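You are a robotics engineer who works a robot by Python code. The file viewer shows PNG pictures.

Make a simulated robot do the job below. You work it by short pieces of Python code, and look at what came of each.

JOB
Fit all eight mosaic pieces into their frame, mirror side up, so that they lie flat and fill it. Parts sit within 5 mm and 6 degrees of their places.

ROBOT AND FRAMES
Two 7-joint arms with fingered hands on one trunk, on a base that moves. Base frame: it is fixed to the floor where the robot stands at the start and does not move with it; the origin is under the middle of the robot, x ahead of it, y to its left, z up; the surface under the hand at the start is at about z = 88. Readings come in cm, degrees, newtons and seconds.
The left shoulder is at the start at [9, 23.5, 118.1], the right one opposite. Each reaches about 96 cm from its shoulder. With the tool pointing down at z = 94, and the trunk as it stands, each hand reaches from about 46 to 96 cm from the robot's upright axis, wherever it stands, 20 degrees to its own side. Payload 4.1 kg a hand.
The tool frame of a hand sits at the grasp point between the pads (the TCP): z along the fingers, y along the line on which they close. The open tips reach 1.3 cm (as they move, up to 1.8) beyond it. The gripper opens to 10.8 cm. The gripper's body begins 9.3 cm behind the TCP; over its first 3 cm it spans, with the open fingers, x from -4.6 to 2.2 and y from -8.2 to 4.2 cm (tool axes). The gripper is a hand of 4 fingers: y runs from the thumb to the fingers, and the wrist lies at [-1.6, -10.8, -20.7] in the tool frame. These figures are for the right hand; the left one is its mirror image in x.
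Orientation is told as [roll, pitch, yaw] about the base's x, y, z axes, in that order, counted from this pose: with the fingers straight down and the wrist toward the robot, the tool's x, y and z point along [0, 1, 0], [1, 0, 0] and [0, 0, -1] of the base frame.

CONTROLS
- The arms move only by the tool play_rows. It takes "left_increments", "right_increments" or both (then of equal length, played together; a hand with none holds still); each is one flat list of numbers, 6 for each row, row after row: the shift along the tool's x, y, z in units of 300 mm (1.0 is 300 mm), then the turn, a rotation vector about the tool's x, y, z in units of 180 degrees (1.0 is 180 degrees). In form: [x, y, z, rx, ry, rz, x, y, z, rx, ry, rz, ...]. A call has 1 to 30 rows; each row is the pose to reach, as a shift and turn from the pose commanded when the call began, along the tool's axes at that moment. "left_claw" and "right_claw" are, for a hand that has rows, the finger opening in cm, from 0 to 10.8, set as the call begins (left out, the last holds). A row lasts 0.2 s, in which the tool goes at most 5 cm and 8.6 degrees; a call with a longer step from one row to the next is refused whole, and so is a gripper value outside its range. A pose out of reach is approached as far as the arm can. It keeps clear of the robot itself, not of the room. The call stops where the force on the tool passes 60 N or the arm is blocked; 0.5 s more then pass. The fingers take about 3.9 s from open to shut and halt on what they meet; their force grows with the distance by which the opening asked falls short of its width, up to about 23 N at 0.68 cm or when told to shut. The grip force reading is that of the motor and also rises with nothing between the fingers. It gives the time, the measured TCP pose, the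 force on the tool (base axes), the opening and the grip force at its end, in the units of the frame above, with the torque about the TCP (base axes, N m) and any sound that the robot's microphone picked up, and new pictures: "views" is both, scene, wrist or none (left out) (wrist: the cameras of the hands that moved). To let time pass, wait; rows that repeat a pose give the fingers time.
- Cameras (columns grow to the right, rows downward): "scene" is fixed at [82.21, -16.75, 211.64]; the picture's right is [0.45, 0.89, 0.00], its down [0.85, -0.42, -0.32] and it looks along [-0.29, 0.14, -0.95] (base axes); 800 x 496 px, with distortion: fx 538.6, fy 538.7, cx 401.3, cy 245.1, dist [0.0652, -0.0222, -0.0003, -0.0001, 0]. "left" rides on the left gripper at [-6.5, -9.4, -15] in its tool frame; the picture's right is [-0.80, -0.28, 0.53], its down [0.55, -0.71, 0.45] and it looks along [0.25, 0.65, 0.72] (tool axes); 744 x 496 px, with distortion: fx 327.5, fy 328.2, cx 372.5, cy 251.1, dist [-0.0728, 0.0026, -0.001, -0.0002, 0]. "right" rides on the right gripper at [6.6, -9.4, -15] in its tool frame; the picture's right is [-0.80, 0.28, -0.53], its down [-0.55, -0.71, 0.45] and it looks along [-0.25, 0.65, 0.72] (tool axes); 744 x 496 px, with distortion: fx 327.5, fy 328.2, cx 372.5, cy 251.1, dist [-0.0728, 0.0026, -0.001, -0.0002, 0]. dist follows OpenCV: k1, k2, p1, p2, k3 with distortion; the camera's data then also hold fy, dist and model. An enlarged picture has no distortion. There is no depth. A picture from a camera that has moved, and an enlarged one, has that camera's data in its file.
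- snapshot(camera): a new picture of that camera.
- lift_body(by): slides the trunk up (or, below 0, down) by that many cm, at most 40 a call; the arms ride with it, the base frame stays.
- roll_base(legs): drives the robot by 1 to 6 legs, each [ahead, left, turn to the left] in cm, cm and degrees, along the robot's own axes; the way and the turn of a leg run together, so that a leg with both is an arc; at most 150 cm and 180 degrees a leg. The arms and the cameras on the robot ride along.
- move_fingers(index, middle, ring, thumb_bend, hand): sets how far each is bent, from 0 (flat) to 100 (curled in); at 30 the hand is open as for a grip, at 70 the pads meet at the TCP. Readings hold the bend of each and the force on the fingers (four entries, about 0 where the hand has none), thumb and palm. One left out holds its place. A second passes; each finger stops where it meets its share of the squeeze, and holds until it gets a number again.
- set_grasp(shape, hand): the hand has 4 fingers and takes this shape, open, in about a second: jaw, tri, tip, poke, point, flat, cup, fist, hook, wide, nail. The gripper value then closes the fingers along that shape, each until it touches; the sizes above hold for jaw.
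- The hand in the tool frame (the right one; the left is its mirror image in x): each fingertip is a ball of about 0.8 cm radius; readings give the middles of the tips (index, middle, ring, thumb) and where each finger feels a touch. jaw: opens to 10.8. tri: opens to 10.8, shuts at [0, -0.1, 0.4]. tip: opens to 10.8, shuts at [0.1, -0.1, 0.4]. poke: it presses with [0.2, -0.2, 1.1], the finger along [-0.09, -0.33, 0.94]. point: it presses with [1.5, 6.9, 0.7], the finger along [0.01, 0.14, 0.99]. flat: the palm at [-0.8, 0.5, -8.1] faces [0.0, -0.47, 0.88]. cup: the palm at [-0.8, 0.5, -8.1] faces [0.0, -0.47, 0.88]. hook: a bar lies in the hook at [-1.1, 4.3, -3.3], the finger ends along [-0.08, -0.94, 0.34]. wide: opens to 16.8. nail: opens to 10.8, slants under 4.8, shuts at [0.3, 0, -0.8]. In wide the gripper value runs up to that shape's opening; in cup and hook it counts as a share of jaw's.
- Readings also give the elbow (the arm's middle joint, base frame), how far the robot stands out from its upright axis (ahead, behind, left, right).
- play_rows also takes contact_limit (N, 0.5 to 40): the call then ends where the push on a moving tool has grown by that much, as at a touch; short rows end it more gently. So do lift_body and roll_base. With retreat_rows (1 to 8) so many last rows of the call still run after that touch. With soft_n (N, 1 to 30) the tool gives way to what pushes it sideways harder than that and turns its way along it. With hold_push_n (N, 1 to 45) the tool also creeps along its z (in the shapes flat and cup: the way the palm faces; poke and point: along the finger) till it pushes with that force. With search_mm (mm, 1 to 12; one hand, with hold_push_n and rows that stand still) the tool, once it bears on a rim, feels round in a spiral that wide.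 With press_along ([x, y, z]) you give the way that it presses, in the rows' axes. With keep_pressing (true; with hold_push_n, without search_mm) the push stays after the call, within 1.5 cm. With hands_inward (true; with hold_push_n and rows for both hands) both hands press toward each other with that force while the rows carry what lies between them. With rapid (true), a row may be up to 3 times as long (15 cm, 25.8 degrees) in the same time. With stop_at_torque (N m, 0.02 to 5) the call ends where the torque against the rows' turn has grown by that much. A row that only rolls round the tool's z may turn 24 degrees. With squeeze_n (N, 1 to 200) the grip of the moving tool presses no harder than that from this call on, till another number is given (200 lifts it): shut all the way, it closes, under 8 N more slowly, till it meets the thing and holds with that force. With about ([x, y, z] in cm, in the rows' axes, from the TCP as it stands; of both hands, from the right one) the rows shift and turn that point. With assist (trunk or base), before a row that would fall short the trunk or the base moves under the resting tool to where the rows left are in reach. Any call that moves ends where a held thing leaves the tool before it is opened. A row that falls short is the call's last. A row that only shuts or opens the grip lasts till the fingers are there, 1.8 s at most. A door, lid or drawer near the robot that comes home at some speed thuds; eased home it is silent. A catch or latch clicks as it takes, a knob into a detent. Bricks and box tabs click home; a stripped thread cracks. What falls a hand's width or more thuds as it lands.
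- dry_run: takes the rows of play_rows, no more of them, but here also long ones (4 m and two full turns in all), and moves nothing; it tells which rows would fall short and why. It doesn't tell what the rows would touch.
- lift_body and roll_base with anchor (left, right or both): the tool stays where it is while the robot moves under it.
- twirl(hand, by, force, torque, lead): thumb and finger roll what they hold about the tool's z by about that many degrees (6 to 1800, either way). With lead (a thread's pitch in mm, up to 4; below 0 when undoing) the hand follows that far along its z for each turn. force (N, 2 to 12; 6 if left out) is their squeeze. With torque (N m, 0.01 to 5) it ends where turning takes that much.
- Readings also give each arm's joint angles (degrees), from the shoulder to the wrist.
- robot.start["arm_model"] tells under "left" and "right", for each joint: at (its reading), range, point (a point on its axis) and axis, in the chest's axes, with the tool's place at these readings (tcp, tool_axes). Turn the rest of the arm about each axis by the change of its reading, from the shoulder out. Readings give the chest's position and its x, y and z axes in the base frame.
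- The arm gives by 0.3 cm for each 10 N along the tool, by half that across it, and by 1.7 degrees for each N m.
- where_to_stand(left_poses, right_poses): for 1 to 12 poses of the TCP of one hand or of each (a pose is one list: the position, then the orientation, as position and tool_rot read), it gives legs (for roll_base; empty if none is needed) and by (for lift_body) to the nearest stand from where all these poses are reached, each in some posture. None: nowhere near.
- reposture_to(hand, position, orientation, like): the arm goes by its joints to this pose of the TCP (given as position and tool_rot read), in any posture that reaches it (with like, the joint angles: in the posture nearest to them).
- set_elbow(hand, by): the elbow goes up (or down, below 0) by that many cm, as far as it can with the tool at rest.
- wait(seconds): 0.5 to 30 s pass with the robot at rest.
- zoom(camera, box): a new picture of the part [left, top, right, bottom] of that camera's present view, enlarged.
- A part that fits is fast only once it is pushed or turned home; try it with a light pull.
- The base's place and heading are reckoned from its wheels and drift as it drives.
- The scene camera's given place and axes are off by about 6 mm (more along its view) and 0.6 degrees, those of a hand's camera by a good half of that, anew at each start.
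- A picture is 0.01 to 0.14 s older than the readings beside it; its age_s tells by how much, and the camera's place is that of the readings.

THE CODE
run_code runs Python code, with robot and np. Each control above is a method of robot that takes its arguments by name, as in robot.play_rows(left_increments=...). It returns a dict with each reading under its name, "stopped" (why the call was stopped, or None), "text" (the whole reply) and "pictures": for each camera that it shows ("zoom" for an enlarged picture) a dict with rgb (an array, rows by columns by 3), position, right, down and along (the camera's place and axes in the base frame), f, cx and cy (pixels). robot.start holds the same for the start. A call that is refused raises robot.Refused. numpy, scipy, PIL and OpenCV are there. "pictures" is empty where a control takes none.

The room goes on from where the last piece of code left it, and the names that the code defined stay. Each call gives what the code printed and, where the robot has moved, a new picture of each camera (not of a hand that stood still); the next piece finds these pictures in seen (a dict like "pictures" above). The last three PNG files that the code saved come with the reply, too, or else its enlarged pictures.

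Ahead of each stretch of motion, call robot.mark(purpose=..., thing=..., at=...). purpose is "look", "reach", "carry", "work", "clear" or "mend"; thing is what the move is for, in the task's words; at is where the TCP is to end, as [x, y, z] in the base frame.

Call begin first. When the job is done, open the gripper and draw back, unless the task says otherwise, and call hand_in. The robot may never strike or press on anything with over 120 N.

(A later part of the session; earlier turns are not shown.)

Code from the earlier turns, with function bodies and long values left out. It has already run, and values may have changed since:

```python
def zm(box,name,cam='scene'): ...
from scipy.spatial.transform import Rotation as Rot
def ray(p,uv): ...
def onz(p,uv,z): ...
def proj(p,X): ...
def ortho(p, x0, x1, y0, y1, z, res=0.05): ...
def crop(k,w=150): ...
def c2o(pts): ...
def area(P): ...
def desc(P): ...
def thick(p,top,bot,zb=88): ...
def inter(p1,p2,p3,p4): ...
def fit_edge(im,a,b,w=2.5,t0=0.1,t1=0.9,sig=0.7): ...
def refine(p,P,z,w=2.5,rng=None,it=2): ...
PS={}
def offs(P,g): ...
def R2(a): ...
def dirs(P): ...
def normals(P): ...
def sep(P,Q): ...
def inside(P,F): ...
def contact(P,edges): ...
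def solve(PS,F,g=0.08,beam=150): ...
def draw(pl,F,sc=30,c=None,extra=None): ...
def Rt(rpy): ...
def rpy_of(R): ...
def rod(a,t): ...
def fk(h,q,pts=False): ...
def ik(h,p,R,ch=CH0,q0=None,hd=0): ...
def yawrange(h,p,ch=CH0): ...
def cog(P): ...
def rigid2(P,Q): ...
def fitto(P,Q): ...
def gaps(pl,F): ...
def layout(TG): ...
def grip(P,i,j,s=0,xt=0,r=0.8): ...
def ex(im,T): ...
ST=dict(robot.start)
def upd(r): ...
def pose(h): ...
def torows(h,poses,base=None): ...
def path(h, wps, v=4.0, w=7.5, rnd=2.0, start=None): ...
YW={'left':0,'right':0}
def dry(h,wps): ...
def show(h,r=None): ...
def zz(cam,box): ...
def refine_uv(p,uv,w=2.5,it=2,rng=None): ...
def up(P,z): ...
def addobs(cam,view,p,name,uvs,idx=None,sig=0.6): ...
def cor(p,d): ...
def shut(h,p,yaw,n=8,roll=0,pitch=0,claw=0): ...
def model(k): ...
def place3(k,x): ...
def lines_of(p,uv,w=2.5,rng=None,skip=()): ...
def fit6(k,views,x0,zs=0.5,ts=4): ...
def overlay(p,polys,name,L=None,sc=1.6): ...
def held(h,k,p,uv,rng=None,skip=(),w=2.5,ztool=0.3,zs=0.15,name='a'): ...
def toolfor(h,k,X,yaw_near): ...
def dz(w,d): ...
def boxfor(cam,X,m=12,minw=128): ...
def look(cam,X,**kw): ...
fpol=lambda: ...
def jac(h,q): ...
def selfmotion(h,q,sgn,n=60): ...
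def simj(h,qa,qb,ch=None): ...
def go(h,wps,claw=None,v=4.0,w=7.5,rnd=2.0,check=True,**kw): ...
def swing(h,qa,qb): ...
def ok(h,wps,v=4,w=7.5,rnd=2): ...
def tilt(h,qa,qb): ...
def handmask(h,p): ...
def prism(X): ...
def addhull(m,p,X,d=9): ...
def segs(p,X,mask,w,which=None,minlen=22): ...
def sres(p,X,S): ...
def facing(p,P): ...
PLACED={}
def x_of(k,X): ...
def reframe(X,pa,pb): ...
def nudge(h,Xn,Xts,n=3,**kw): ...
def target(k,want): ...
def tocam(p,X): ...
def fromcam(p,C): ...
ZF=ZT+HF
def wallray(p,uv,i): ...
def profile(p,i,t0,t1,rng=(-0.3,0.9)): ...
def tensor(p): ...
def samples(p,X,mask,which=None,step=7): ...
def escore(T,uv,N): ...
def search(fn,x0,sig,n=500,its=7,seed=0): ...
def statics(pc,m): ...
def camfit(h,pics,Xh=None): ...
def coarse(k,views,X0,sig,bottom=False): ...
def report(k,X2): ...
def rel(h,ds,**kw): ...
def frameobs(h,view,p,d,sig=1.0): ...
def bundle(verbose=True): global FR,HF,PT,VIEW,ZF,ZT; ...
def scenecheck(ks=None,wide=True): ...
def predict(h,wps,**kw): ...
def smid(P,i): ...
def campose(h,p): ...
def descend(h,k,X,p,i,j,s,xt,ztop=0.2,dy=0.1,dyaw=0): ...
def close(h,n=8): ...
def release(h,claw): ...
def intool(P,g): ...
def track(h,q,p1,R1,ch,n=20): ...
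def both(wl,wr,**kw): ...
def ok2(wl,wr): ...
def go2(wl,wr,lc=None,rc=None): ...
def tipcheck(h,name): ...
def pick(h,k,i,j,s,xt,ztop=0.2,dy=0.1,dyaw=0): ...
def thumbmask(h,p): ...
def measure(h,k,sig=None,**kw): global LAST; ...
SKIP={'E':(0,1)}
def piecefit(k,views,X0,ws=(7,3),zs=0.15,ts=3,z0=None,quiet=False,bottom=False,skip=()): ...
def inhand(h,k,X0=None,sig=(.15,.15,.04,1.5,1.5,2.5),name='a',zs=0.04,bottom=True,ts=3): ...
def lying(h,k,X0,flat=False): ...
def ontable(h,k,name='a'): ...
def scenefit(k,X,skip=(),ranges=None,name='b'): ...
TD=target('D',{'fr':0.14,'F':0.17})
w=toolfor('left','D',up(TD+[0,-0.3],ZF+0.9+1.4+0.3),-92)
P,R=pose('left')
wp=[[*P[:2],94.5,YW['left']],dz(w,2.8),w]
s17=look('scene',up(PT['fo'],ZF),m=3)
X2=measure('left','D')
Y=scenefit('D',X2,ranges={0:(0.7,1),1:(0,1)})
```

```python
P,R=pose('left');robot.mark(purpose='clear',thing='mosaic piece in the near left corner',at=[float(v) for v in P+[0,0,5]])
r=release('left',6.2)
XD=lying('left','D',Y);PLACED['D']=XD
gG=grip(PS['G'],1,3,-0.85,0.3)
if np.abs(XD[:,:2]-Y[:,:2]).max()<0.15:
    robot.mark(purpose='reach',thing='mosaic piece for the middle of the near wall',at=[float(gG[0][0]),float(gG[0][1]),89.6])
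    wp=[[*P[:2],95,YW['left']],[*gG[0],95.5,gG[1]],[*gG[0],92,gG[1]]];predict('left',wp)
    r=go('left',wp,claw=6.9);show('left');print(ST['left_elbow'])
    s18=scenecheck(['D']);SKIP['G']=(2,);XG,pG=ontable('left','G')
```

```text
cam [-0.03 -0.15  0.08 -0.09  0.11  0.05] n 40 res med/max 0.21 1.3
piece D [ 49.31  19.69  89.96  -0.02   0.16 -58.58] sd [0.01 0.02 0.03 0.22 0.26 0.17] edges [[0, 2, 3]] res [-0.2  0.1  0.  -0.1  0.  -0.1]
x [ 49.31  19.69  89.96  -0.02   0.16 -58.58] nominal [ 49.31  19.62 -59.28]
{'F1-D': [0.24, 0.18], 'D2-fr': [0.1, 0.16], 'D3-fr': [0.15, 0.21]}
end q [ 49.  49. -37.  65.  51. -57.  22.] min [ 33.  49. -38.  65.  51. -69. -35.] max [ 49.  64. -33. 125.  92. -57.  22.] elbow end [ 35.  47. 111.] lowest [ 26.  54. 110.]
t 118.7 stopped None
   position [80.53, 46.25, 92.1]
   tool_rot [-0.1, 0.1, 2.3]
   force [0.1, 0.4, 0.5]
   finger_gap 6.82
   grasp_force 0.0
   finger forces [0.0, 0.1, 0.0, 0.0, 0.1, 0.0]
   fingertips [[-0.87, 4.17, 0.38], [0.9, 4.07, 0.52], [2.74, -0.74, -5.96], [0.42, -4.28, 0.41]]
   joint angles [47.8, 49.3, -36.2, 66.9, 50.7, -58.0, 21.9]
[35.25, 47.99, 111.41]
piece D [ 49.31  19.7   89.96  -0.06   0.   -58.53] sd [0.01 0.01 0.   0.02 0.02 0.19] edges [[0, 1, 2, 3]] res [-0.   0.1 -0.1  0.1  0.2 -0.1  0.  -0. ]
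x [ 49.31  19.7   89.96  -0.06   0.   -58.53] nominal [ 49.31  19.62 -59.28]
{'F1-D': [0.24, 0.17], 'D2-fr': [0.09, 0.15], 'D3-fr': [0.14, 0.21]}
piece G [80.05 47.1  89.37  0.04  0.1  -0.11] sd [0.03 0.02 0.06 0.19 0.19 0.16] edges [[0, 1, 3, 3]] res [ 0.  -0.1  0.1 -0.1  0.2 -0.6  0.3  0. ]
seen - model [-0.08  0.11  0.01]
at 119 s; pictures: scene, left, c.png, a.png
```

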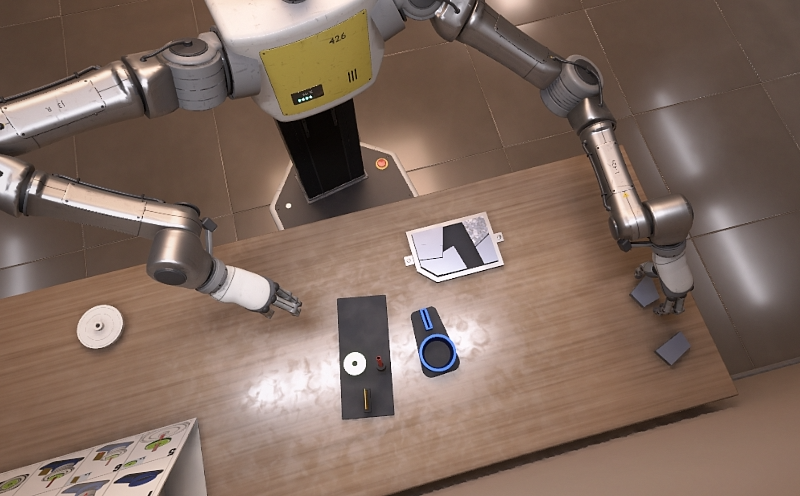

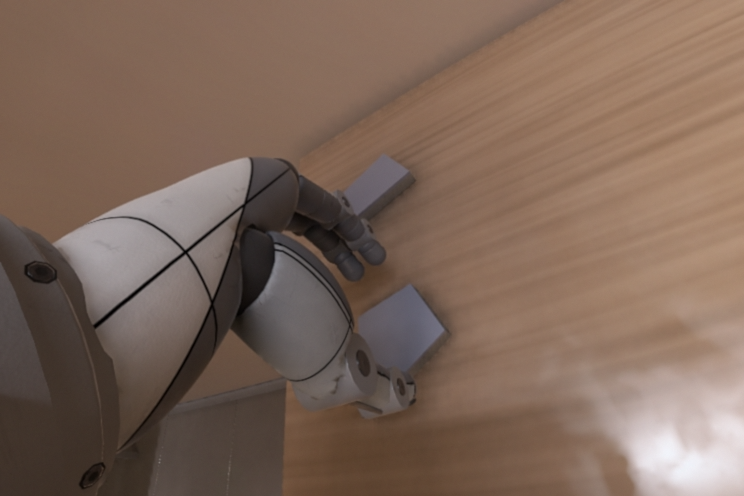

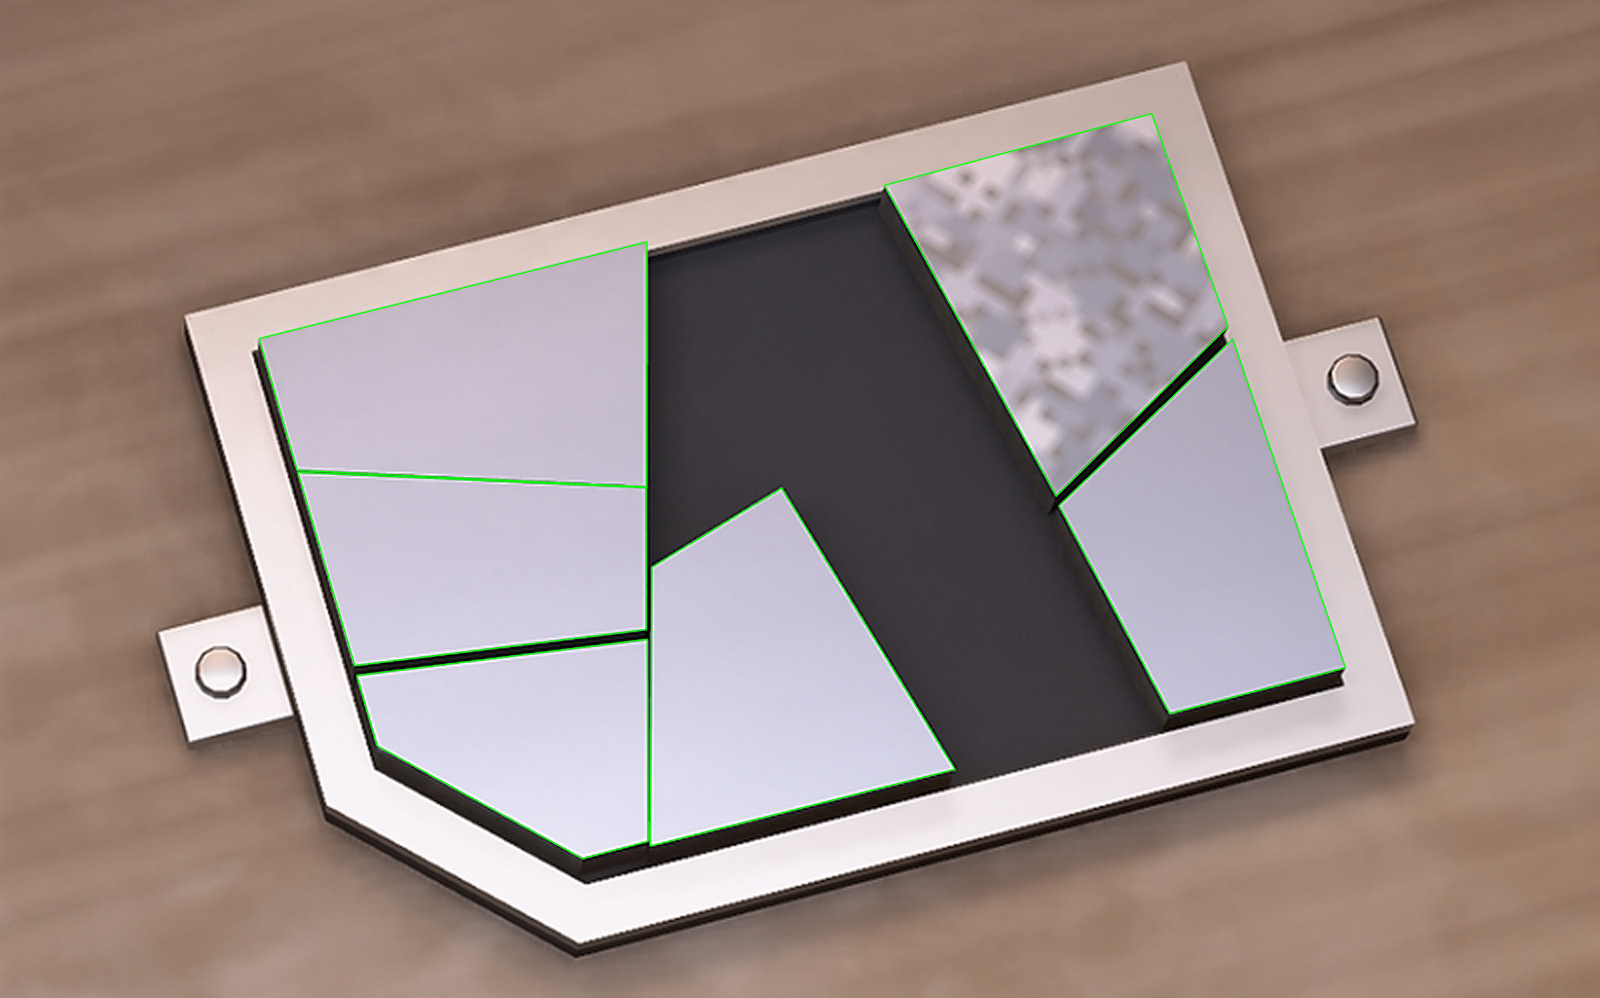

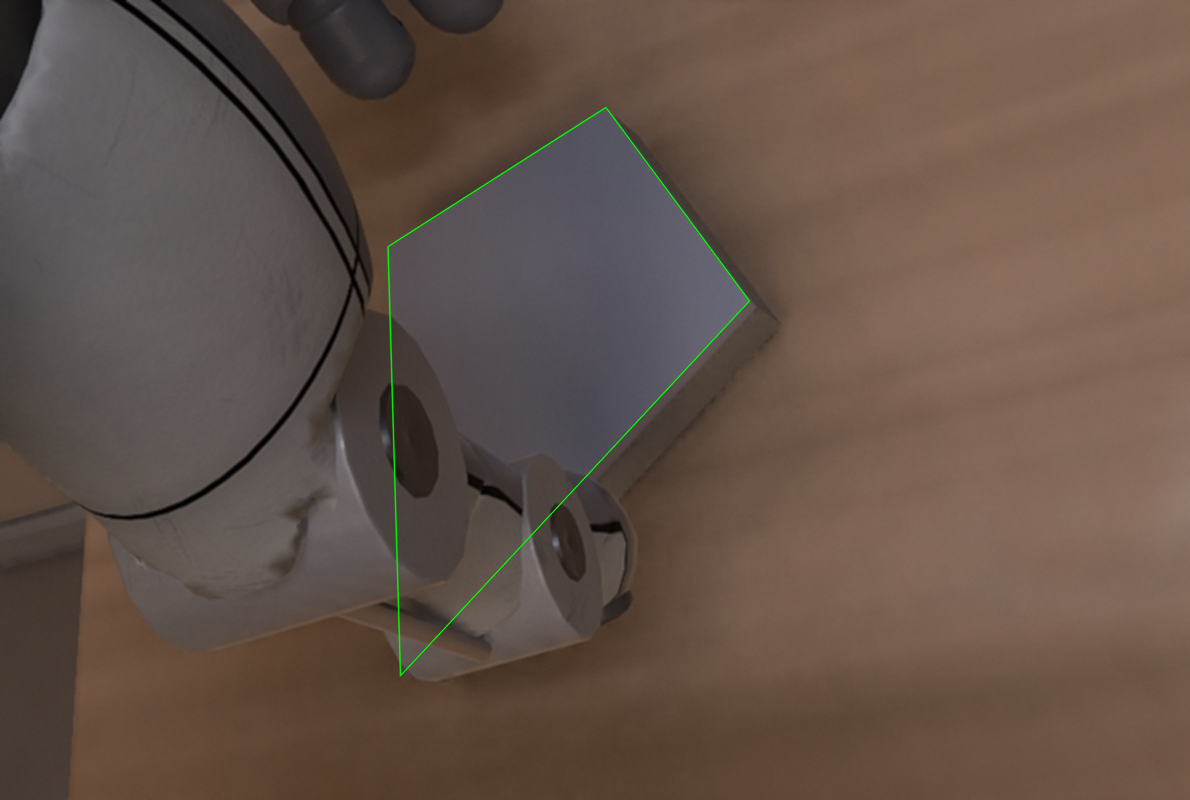

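```python
X=pick('left','G',1,3,-0.85,0.3,ztop=0.22,dy=0.2)
TGG=target('G',{'fr':0.17,'A':0.17,'B':0.17,'C':0.2,'D':0.2})
w=toolfor('left','G',up(TGG,ZF+0.9+1.4+0.4),-191);print(w)
P,R=pose('left');wp=[[*P[:2],95,YW['left']],[58,32,96,-70],dz(w,3),w];predict('left',wp);print(ok('left',wp+[dz(w,-1.7)]))
```

```text
piece G [80.04 47.09 89.39 -0.01  0.16 -0.06] sd [0.03 0.02 0.07 0.19 0.19 0.21] edges [[0, 1, 3, 3]] res [-0.  -0.   0.1  0.  -2.9  3.3  0.2 -0. ]
seen - model [-0.1   0.1   0.02]
move [-0.04  0.04 -2.47]
piece G [80.11 47.24 89.37 -0.19  0.05  0.02] sd [0.04 0.02 0.06 0.19 0.19 0.23] edges [[0, 1, 3]] res [-0.  -0.  -0.   0.   0.1 -0. ]
seen - model [-0.02  0.25  0.01]
[[-2.55, -1.62, 0.08], [-1.89, 2.34, 0.08], [2.51, 2.36, 0.1], [4.34, -3.78, 0.11]] [80.39, 46.3, 89.45] [0.0, 0.0, 0.0, 0.0, 0.0, 0.1]
t 122.5 stopped None
   position [80.4, 46.25, 89.42]
   tool_rot [0.0, 0.1, 2.8]
   force [0.0, -0.3, 0.0]
   finger_gap 4.46
   grasp_force 7.8
   finger forces [3.5, 4.2, 0.0, 0.0, 7.2, 0.0]
   fingertips [[-0.86, 2.82, 0.42], [0.98, 2.81, 0.38], [2.72, -0.74, -6.46], [0.29, -3.27, 0.27]]
   joint angles [46.4, 47.9, -36.5, 65.0, 49.4, -55.5, 22.0]
   left_touch: [[-0.89, 2.22, 0.36], [0.98, 2.31, 0.36], -, [0.37, -2.63, 0.32]]
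piece G [79.98 47.22 89.39 -0.39  0.16 -1.48] sd [0.02 0.01 0.04 0.38 0.29 0.2 ] edges [[0, 1, 1, 3, 3], [0, 3, 3]] res [ 0.   0.2  0.2  0.1  0.3 -0.  -0.5 -0.3  0.   0.1 -0.2 -0.1  0.6  0.6  1.6 -0.3]
slip [0.22 0.1  0.04]
[[-2.48, -1.85, 0.02], [-1.93, 2.12, 0.03], [2.47, 2.26, 0.06], [4.46, -3.83, 0.06]]
target shift [-0.05 -0.03 -0.37] res [-0.02  0.06 -0.01 -0.02 -0.01 -0.04  0.    0.    0.01  0.01]
[  47.64   15.01   91.8  -190.27    0.38   -0.08]
end q [  56.   40.  -56.  109.  106. -114. -107.] min [  33.   40.  -56.   65.   50. -115. -107.] max [ 57.  66. -28. 110. 110. -57.  22.] elbow end [ 40.  41. 112.] lowest [ 35.  47. 111.]
(29, '(row 26: joint 6, 7 at its end (1 is at the shoulder); short by 0.6 cm')
at 123 s; pictures: scene, left, a.png
```

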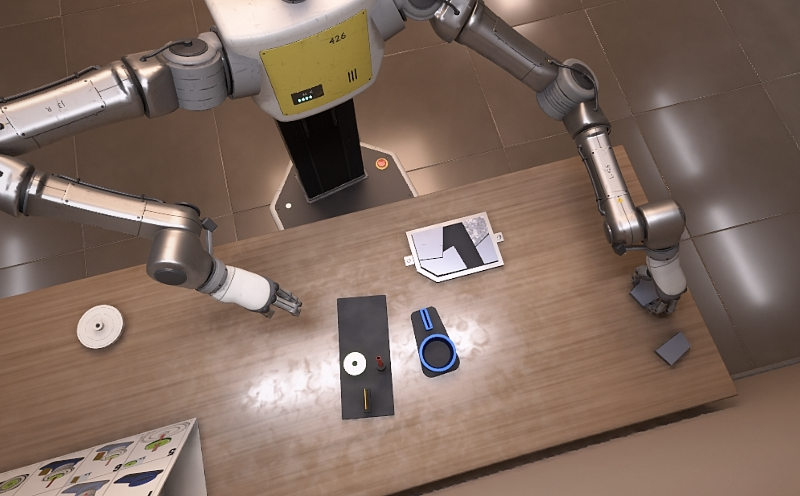

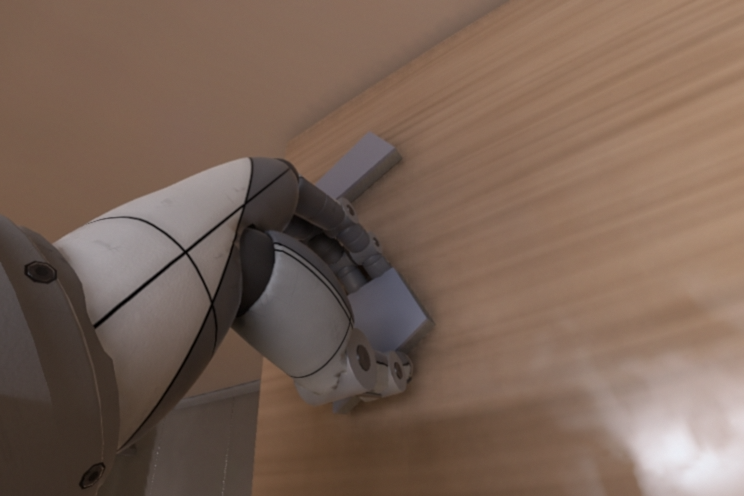

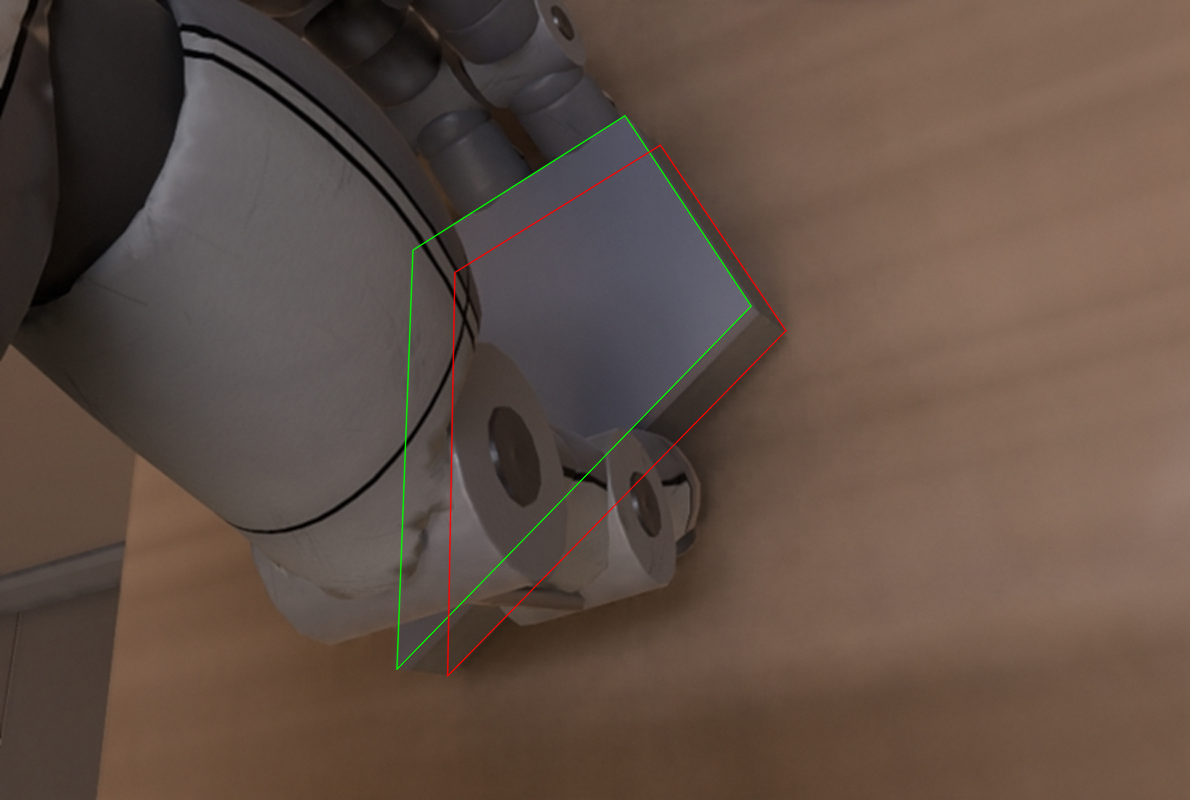

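```python
def torows(h,poses,base=None):
    p0,R0_=base or pose(h);out=[];prev=np.zeros(3)
    for p,R in poses:
        rv=Rot.from_matrix(R0_.T@R).as_rotvec();n=np.linalg.norm(rv)
        if n>1e-6:
            alt=rv*(1-2*np.pi/n)
            if np.linalg.norm(alt-prev)<np.linalg.norm(rv-prev): rv=alt
        prev=rv;out+=list(R0_.T@(np.array(p)-p0)/30)+list(rv/np.pi)
    return [float(v) for v in out]
print(len(path('left',wp)),ok('left',wp+[dz(w,-1.7)]),ok('left',wp+[dz(w,-1.7)+[0,0,0,-8,3,0]]))
wp=[[*P[:2],94.5,YW['left']],dz(w,2.5),w];predict('left',wp,w=8.2);print(len(path('left',wp,w=8.2)),ok('left',wp,w=8.2))
```

```text
29 (29, 'OK') (30, 'OK')
end q [  56.   40.  -55.  109.  106. -115. -107.] min [  44.   40.  -55.   65.   50. -115. -107.] max [ 57.  57. -32. 109. 109. -57.  22.] elbow end [ 40.  41. 111.] lowest [ 35.  47. 111.]
27 (27, 'OK')
at 123 s; pictures: scene
```

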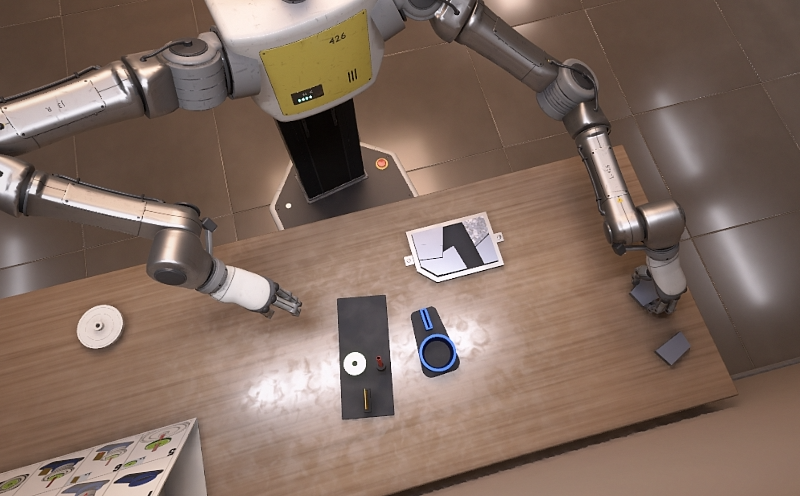

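```python
robot.mark(purpose='carry',thing='mosaic piece for the middle of the near wall',at=[float(w[0]),float(w[1]),90.4])
w=dz(w,0.2);wp=[[*P[:2],94.5,YW['left']],dz(w,2.5),w]
r=go('left',wp);show('left');print(ST['left_elbow'])
X2=measure('left','G',(.06,.06,.03,2,2,1))
s19=look('scene',up(PT['fo'],ZF),m=3);overlay(cor(s19,'scene'),[(X2,(0,255,0))],'b')
```

```text
t 129.6 stopped None
   position [47.31, 15.06, 91.81]
   tool_rot [0.2, 0.2, 169.3]
   force [0.2, 0.4, -0.1]
   finger_gap 4.32
   grasp_force 8.3
   finger forces [3.2, 4.4, 0.0, 0.0, 7.3, 0.0]
   fingertips [[-0.99, 2.69, 0.43], [0.9, 2.9, 0.54], [2.69, -0.38, -7.08], [0.29, -3.27, 0.27]]
   joint angles [70.1, 45.8, -74.0, 110.5, 113.1, -98.6, -111.6]
   left_touch: [[-0.84, 2.17, 0.42], [0.88, 2.2, 0.5], -, [0.45, -2.66, 0.29]]
[42.27, 41.8, 120.2]
piece G [ 47.88  14.21  91.65   1.85  -1.14 164.65] sd [0.02 0.01 0.04 0.39 0.28 0.21] edges [[0, 1, 1, 3, 3], [0, 3, 3]] res [-0.1 -0.1 -0.1  0.7  0.9 -0.3 -0.3 -0.2 -0.1 -0.1  0.4 -0.3  0.1  1.5  0.4  0.4]
slip [0.07 0.03 0.13]
[[-2.41, -1.94, -0.1], [-1.89, 2.04, -0.04], [2.51, 2.21, 0.13], [4.54, -3.87, 0.15]]
cam [-0.13 -0.05  0.02 -0.02 -0.08  0.02] n 62 res med/max 0.27 0.7
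x [ 47.78  14.13  91.74   1.78  -1.11 164.68] nominal [ 48.06  14.14 165.83]
{'D0-G': [0.14, 0.27], 'C3-G': [0.44, 0.46], 'G1-fr': [-0.03, -0.12], 'G2-A': [0.11, 0.04], 'G2-B': [0.05, 0.03]}
at 130 s; pictures: scene, left, a.png, b.png
```

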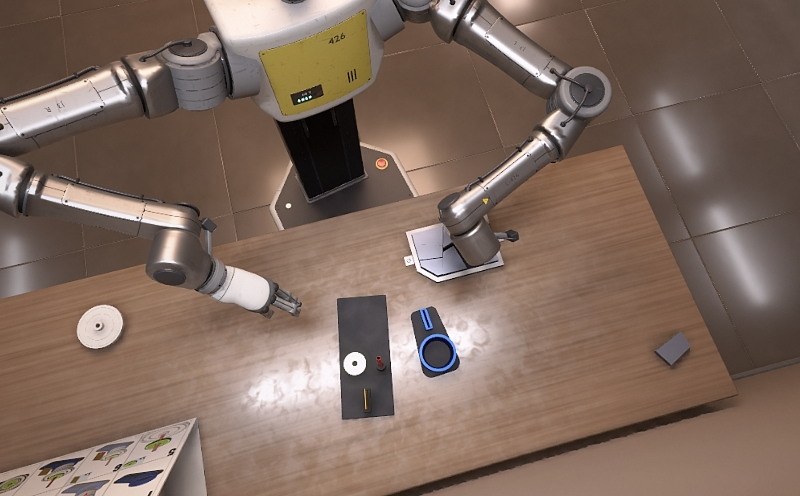

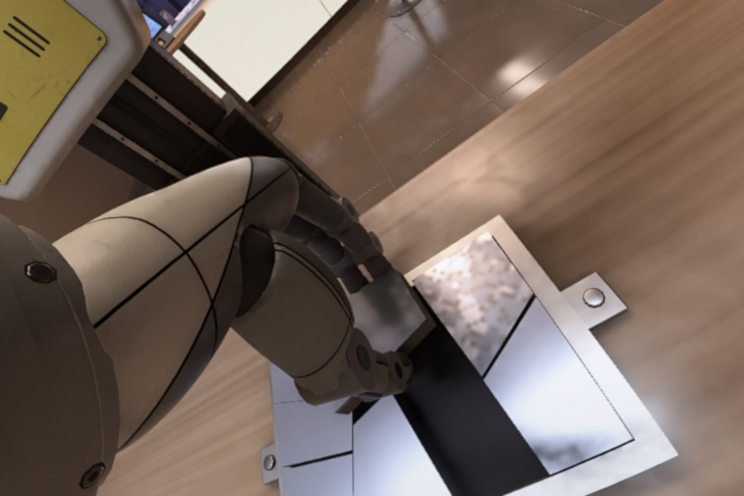

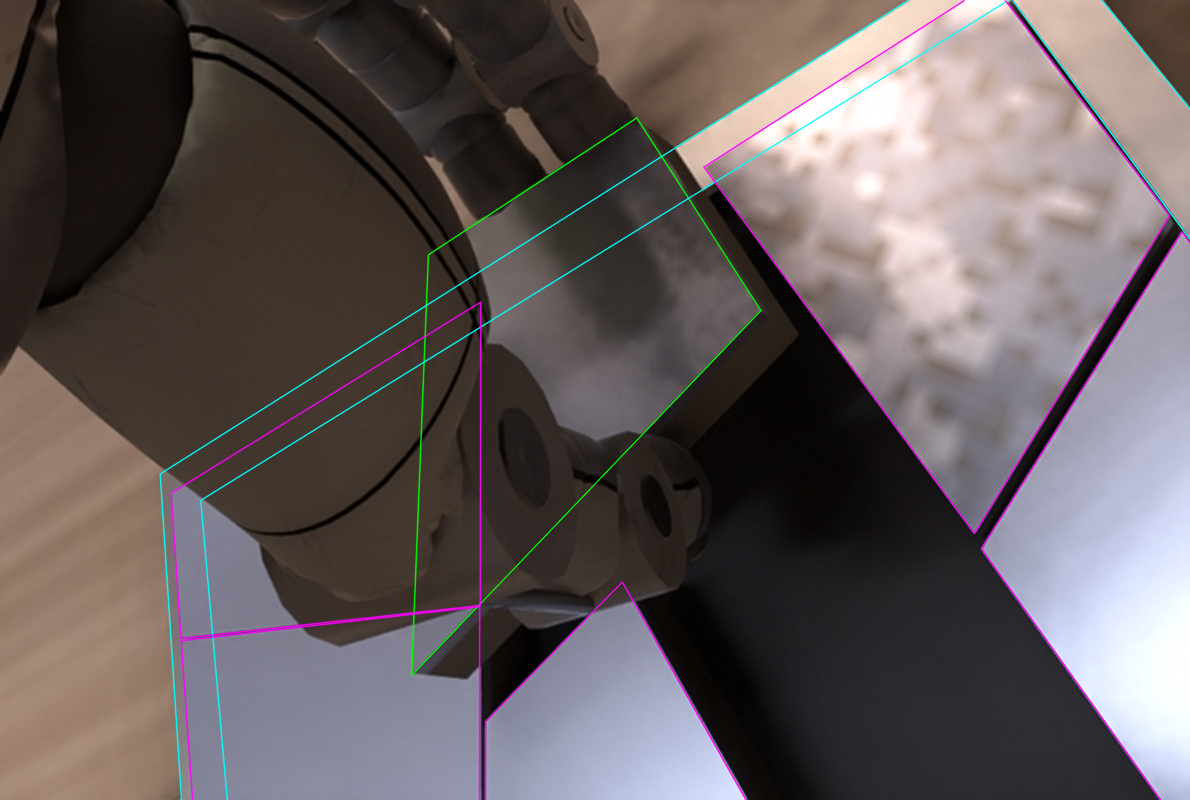

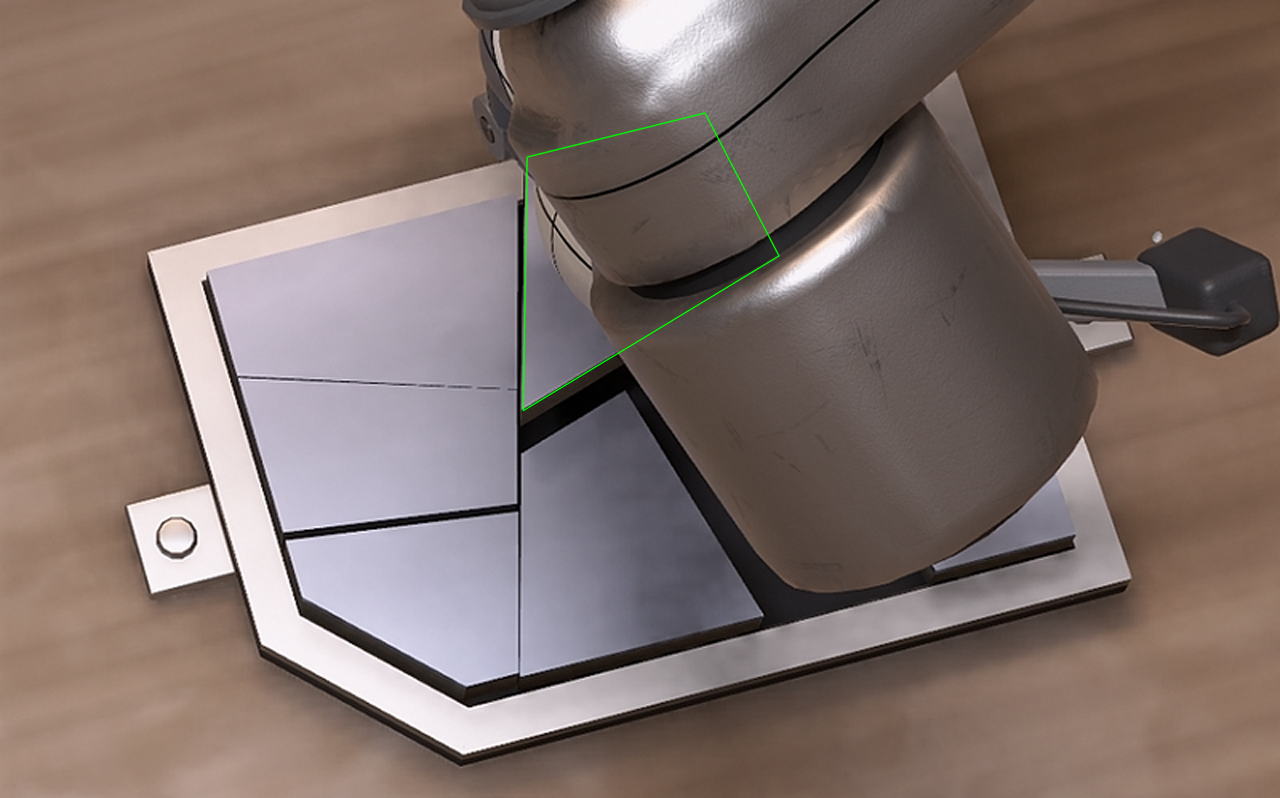

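```python
r=nudge('left',X2,[up(TGG+[0.04,0],ZF+2.45),up(TGG+[0.03,0],ZF+1.4)],[2,4],contact_limit=4);show('left')
X2=measure('left','G')
Y=scenefit('G',X2,ranges={2:(0.3,1),3:(0,0.3)})
```

```text
t 131.3 stopped None
   position [47.65, 15.12, 90.61]
   tool_rot [2.2, -0.7, 170.3]
   force [0.4, -0.1, -1.0]
   finger_gap 4.2
   grasp_force 8.0
   finger forces [2.6, 4.7, 0.0, 0.0, 7.0, 0.1]
   fingertips [[-0.96, 2.71, 0.48], [0.9, 2.9, 0.54], [2.69, -0.38, -7.08], [0.29, -3.27, 0.27]]
   joint angles [68.5, 45.6, -73.6, 108.3, 113.0, -98.0, -113.8]
   left_touch: [[-0.83, 2.16, 0.44], [0.86, 2.28, 0.44], -, [0.36, -2.63, 0.23]]
piece G [ 48.15  14.14  90.64  -0.2    0.21 165.15] sd [0.03 0.02 0.04 0.44 0.31 0.29] edges [[0, 1, 3, 3]] res [ 0.5 -1.3 -0.4  0.2 -0.3  0.1  0.   0.1]
slip [0.06 0.04 0.05]
[[-2.47, -1.9, -0.06], [-1.98, 2.08, -0.0], [2.42, 2.29, 0.15], [4.5, -3.77, 0.17]]
cam [ 0.07 -0.02  0.12 -0.1  -0.07  0.05] n 72 res med/max 0.24 1.6
x [ 48.09  14.14  90.53  -0.31   0.18 165.2 ] nominal [ 48.06  14.14 165.83]
{'D0-G': [0.13, 0.23], 'C3-G': [0.11, 0.11], 'G1-fr': [0.25, 0.2], 'G2-A': [0.26, 0.23], 'G2-B': [0.24, 0.23]}
piece G [ 48.06  14.12  90.53  -0.31   0.18 165.81] sd [0.03 0.02 0.   0.02 0.02 0.39] edges [[2, 3]] res [ 0.1 -0.1 -0.1  0.1]
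x [ 48.06  14.12  90.53  -0.31   0.18 165.81] nominal [ 48.06  14.14 165.83]
{'D0-G': [0.18, 0.23], 'C3-G': [0.12, 0.09], 'G1-fr': [0.2, 0.2], 'G2-A': [0.2, 0.23], 'G2-B': [0.24, 0.25]}
at 131 s; pictures: scene, left, a.png, b.png
```

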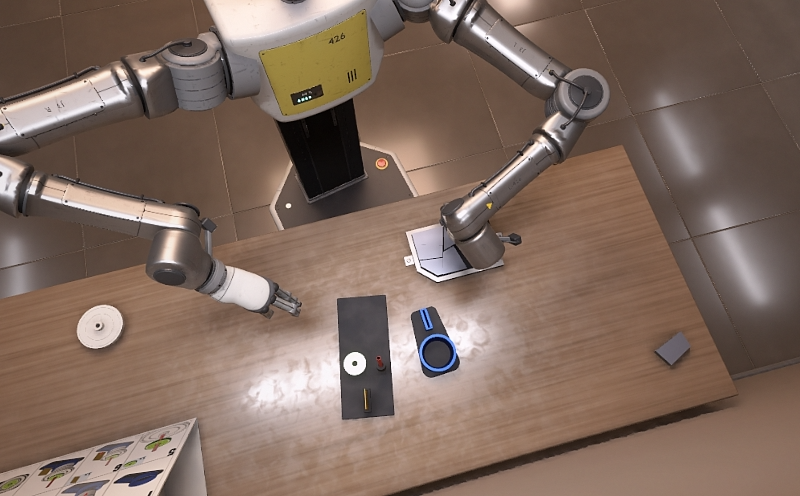

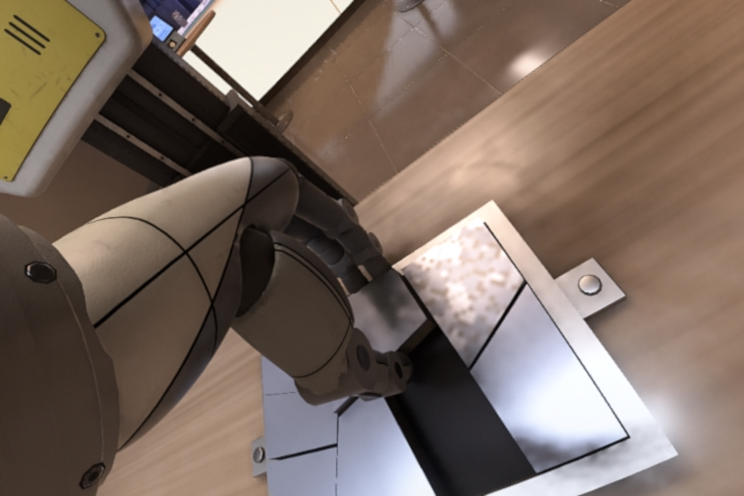

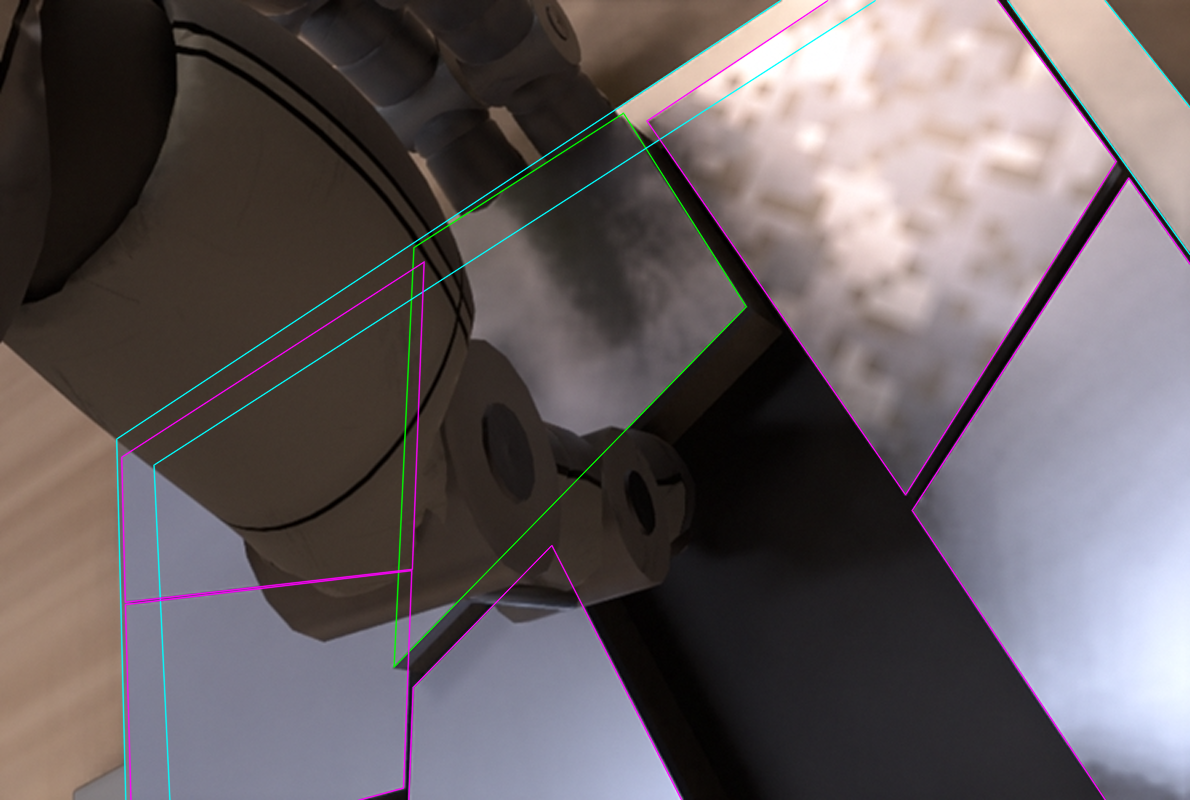

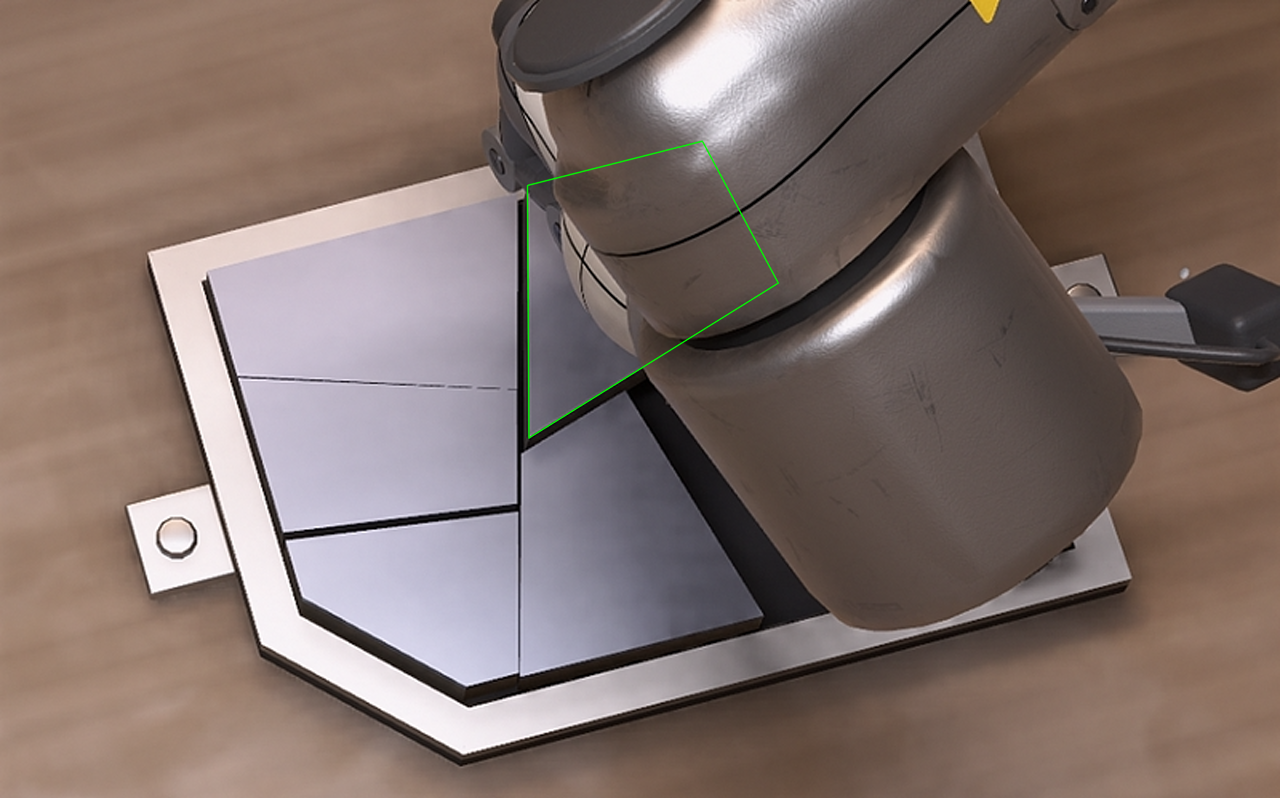

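```python
TGG=target('G',{'fr':0.11,'A':0.09,'B':0.11,'C':0.25,'D':0.3})
r=nudge('left',Y,up(TGG,ZF+1.32),1,contact_limit=4);show('left')
P,R=pose('left');robot.mark(purpose='clear',thing='mosaic piece at the middle of the near wall',at=[float(v) for v in P+[0,0,5]])
r=release('left',5.8);show('left')
XG=lying('left','G',up(TGG,0))
Y=scenefit('G',up(XG[:,:2],ZF+0.9),ranges={2:(0.3,1),3:(0,0.3)})
```

```text
target shift [-0.11 -0.1  -0.12] res [-0.04  0.02 -0.   -0.02 -0.   -0.01 -0.02  0.   -0.01 -0.  ]
t 132.0 stopped None
   position [47.62, 15.07, 90.49]
   tool_rot [1.7, -0.6, 170.5]
   force [-0.6, 0.3, -1.1]
   finger_gap 4.31
   grasp_force 8.1
   finger forces [2.9, 4.9, 0.0, 0.1, 7.4, 0.1]
   fingertips [[-0.98, 2.73, 0.39], [0.91, 2.87, 0.37], [2.69, -0.38, -7.08], [0.29, -3.27, 0.27]]
   joint angles [68.5, 45.4, -73.9, 108.4, 112.7, -98.0, -113.3]
   left_touch: [[-0.97, 2.16, 0.39], [0.94, 2.17, 0.42], -, [0.36, -2.6, 0.31]]
t 133.4 stopped None
   position [47.63, 15.04, 90.52]
   tool_rot [1.7, -0.6, 170.4]
   force [-0.2, -0.7, 0.1]
   finger_gap 5.84
   grasp_force 0.1
   finger forces [0.1, 0.0, 0.0, 0.0, 0.0, 0.1]
   fingertips [[-0.94, 3.7, 0.4], [0.95, 3.72, 0.45], [2.73, -0.68, -6.07], [0.39, -3.82, 0.32]]
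   joint angles [68.5, 45.4, -73.9, 108.4, 112.7, -98.0, -113.4]
cam [-0.11 -0.02  0.16 -0.08 -0.09 -0.  ] n 72 res med/max 0.27 1.8
piece G [ 48.04  14.02  89.96   0.06   0.13 164.12] sd [0.02 0.01 0.03 0.26 0.23 0.19] edges [[0, 1, 3, 3]] res [ 0.   0.1 -0.1 -0.3 -0.1 -0.  -0.1 -0.1]
x [ 48.04  14.02  89.96   0.06   0.13 164.12] nominal [ 48.06  14.14 165.83]
{'D0-G': [0.21, 0.38], 'C3-G': [0.2, 0.26], 'G1-fr': [0.27, 0.14], 'G2-A': [0.16, 0.05], 'G2-B': [0.06, 0.02]}
piece G [ 48.    13.92  89.96  -0.    -0.   164.87] sd [0.03 0.02 0.   0.02 0.02 0.4 ] edges [[2, 3]] res [ 0.1 -0.1 -0.3  0.3]
x [ 48.    13.92  89.96  -0.    -0.   164.87] nominal [ 48.06  14.14 165.83]
{'D0-G': [0.34, 0.46], 'C3-G': [0.23, 0.25], 'G1-fr': [0.22, 0.14], 'G2-A': [0.03, -0.02], 'G2-B': [-0.01, -0.03]}
at 133 s; pictures: scene, left, c.png, b.png
```

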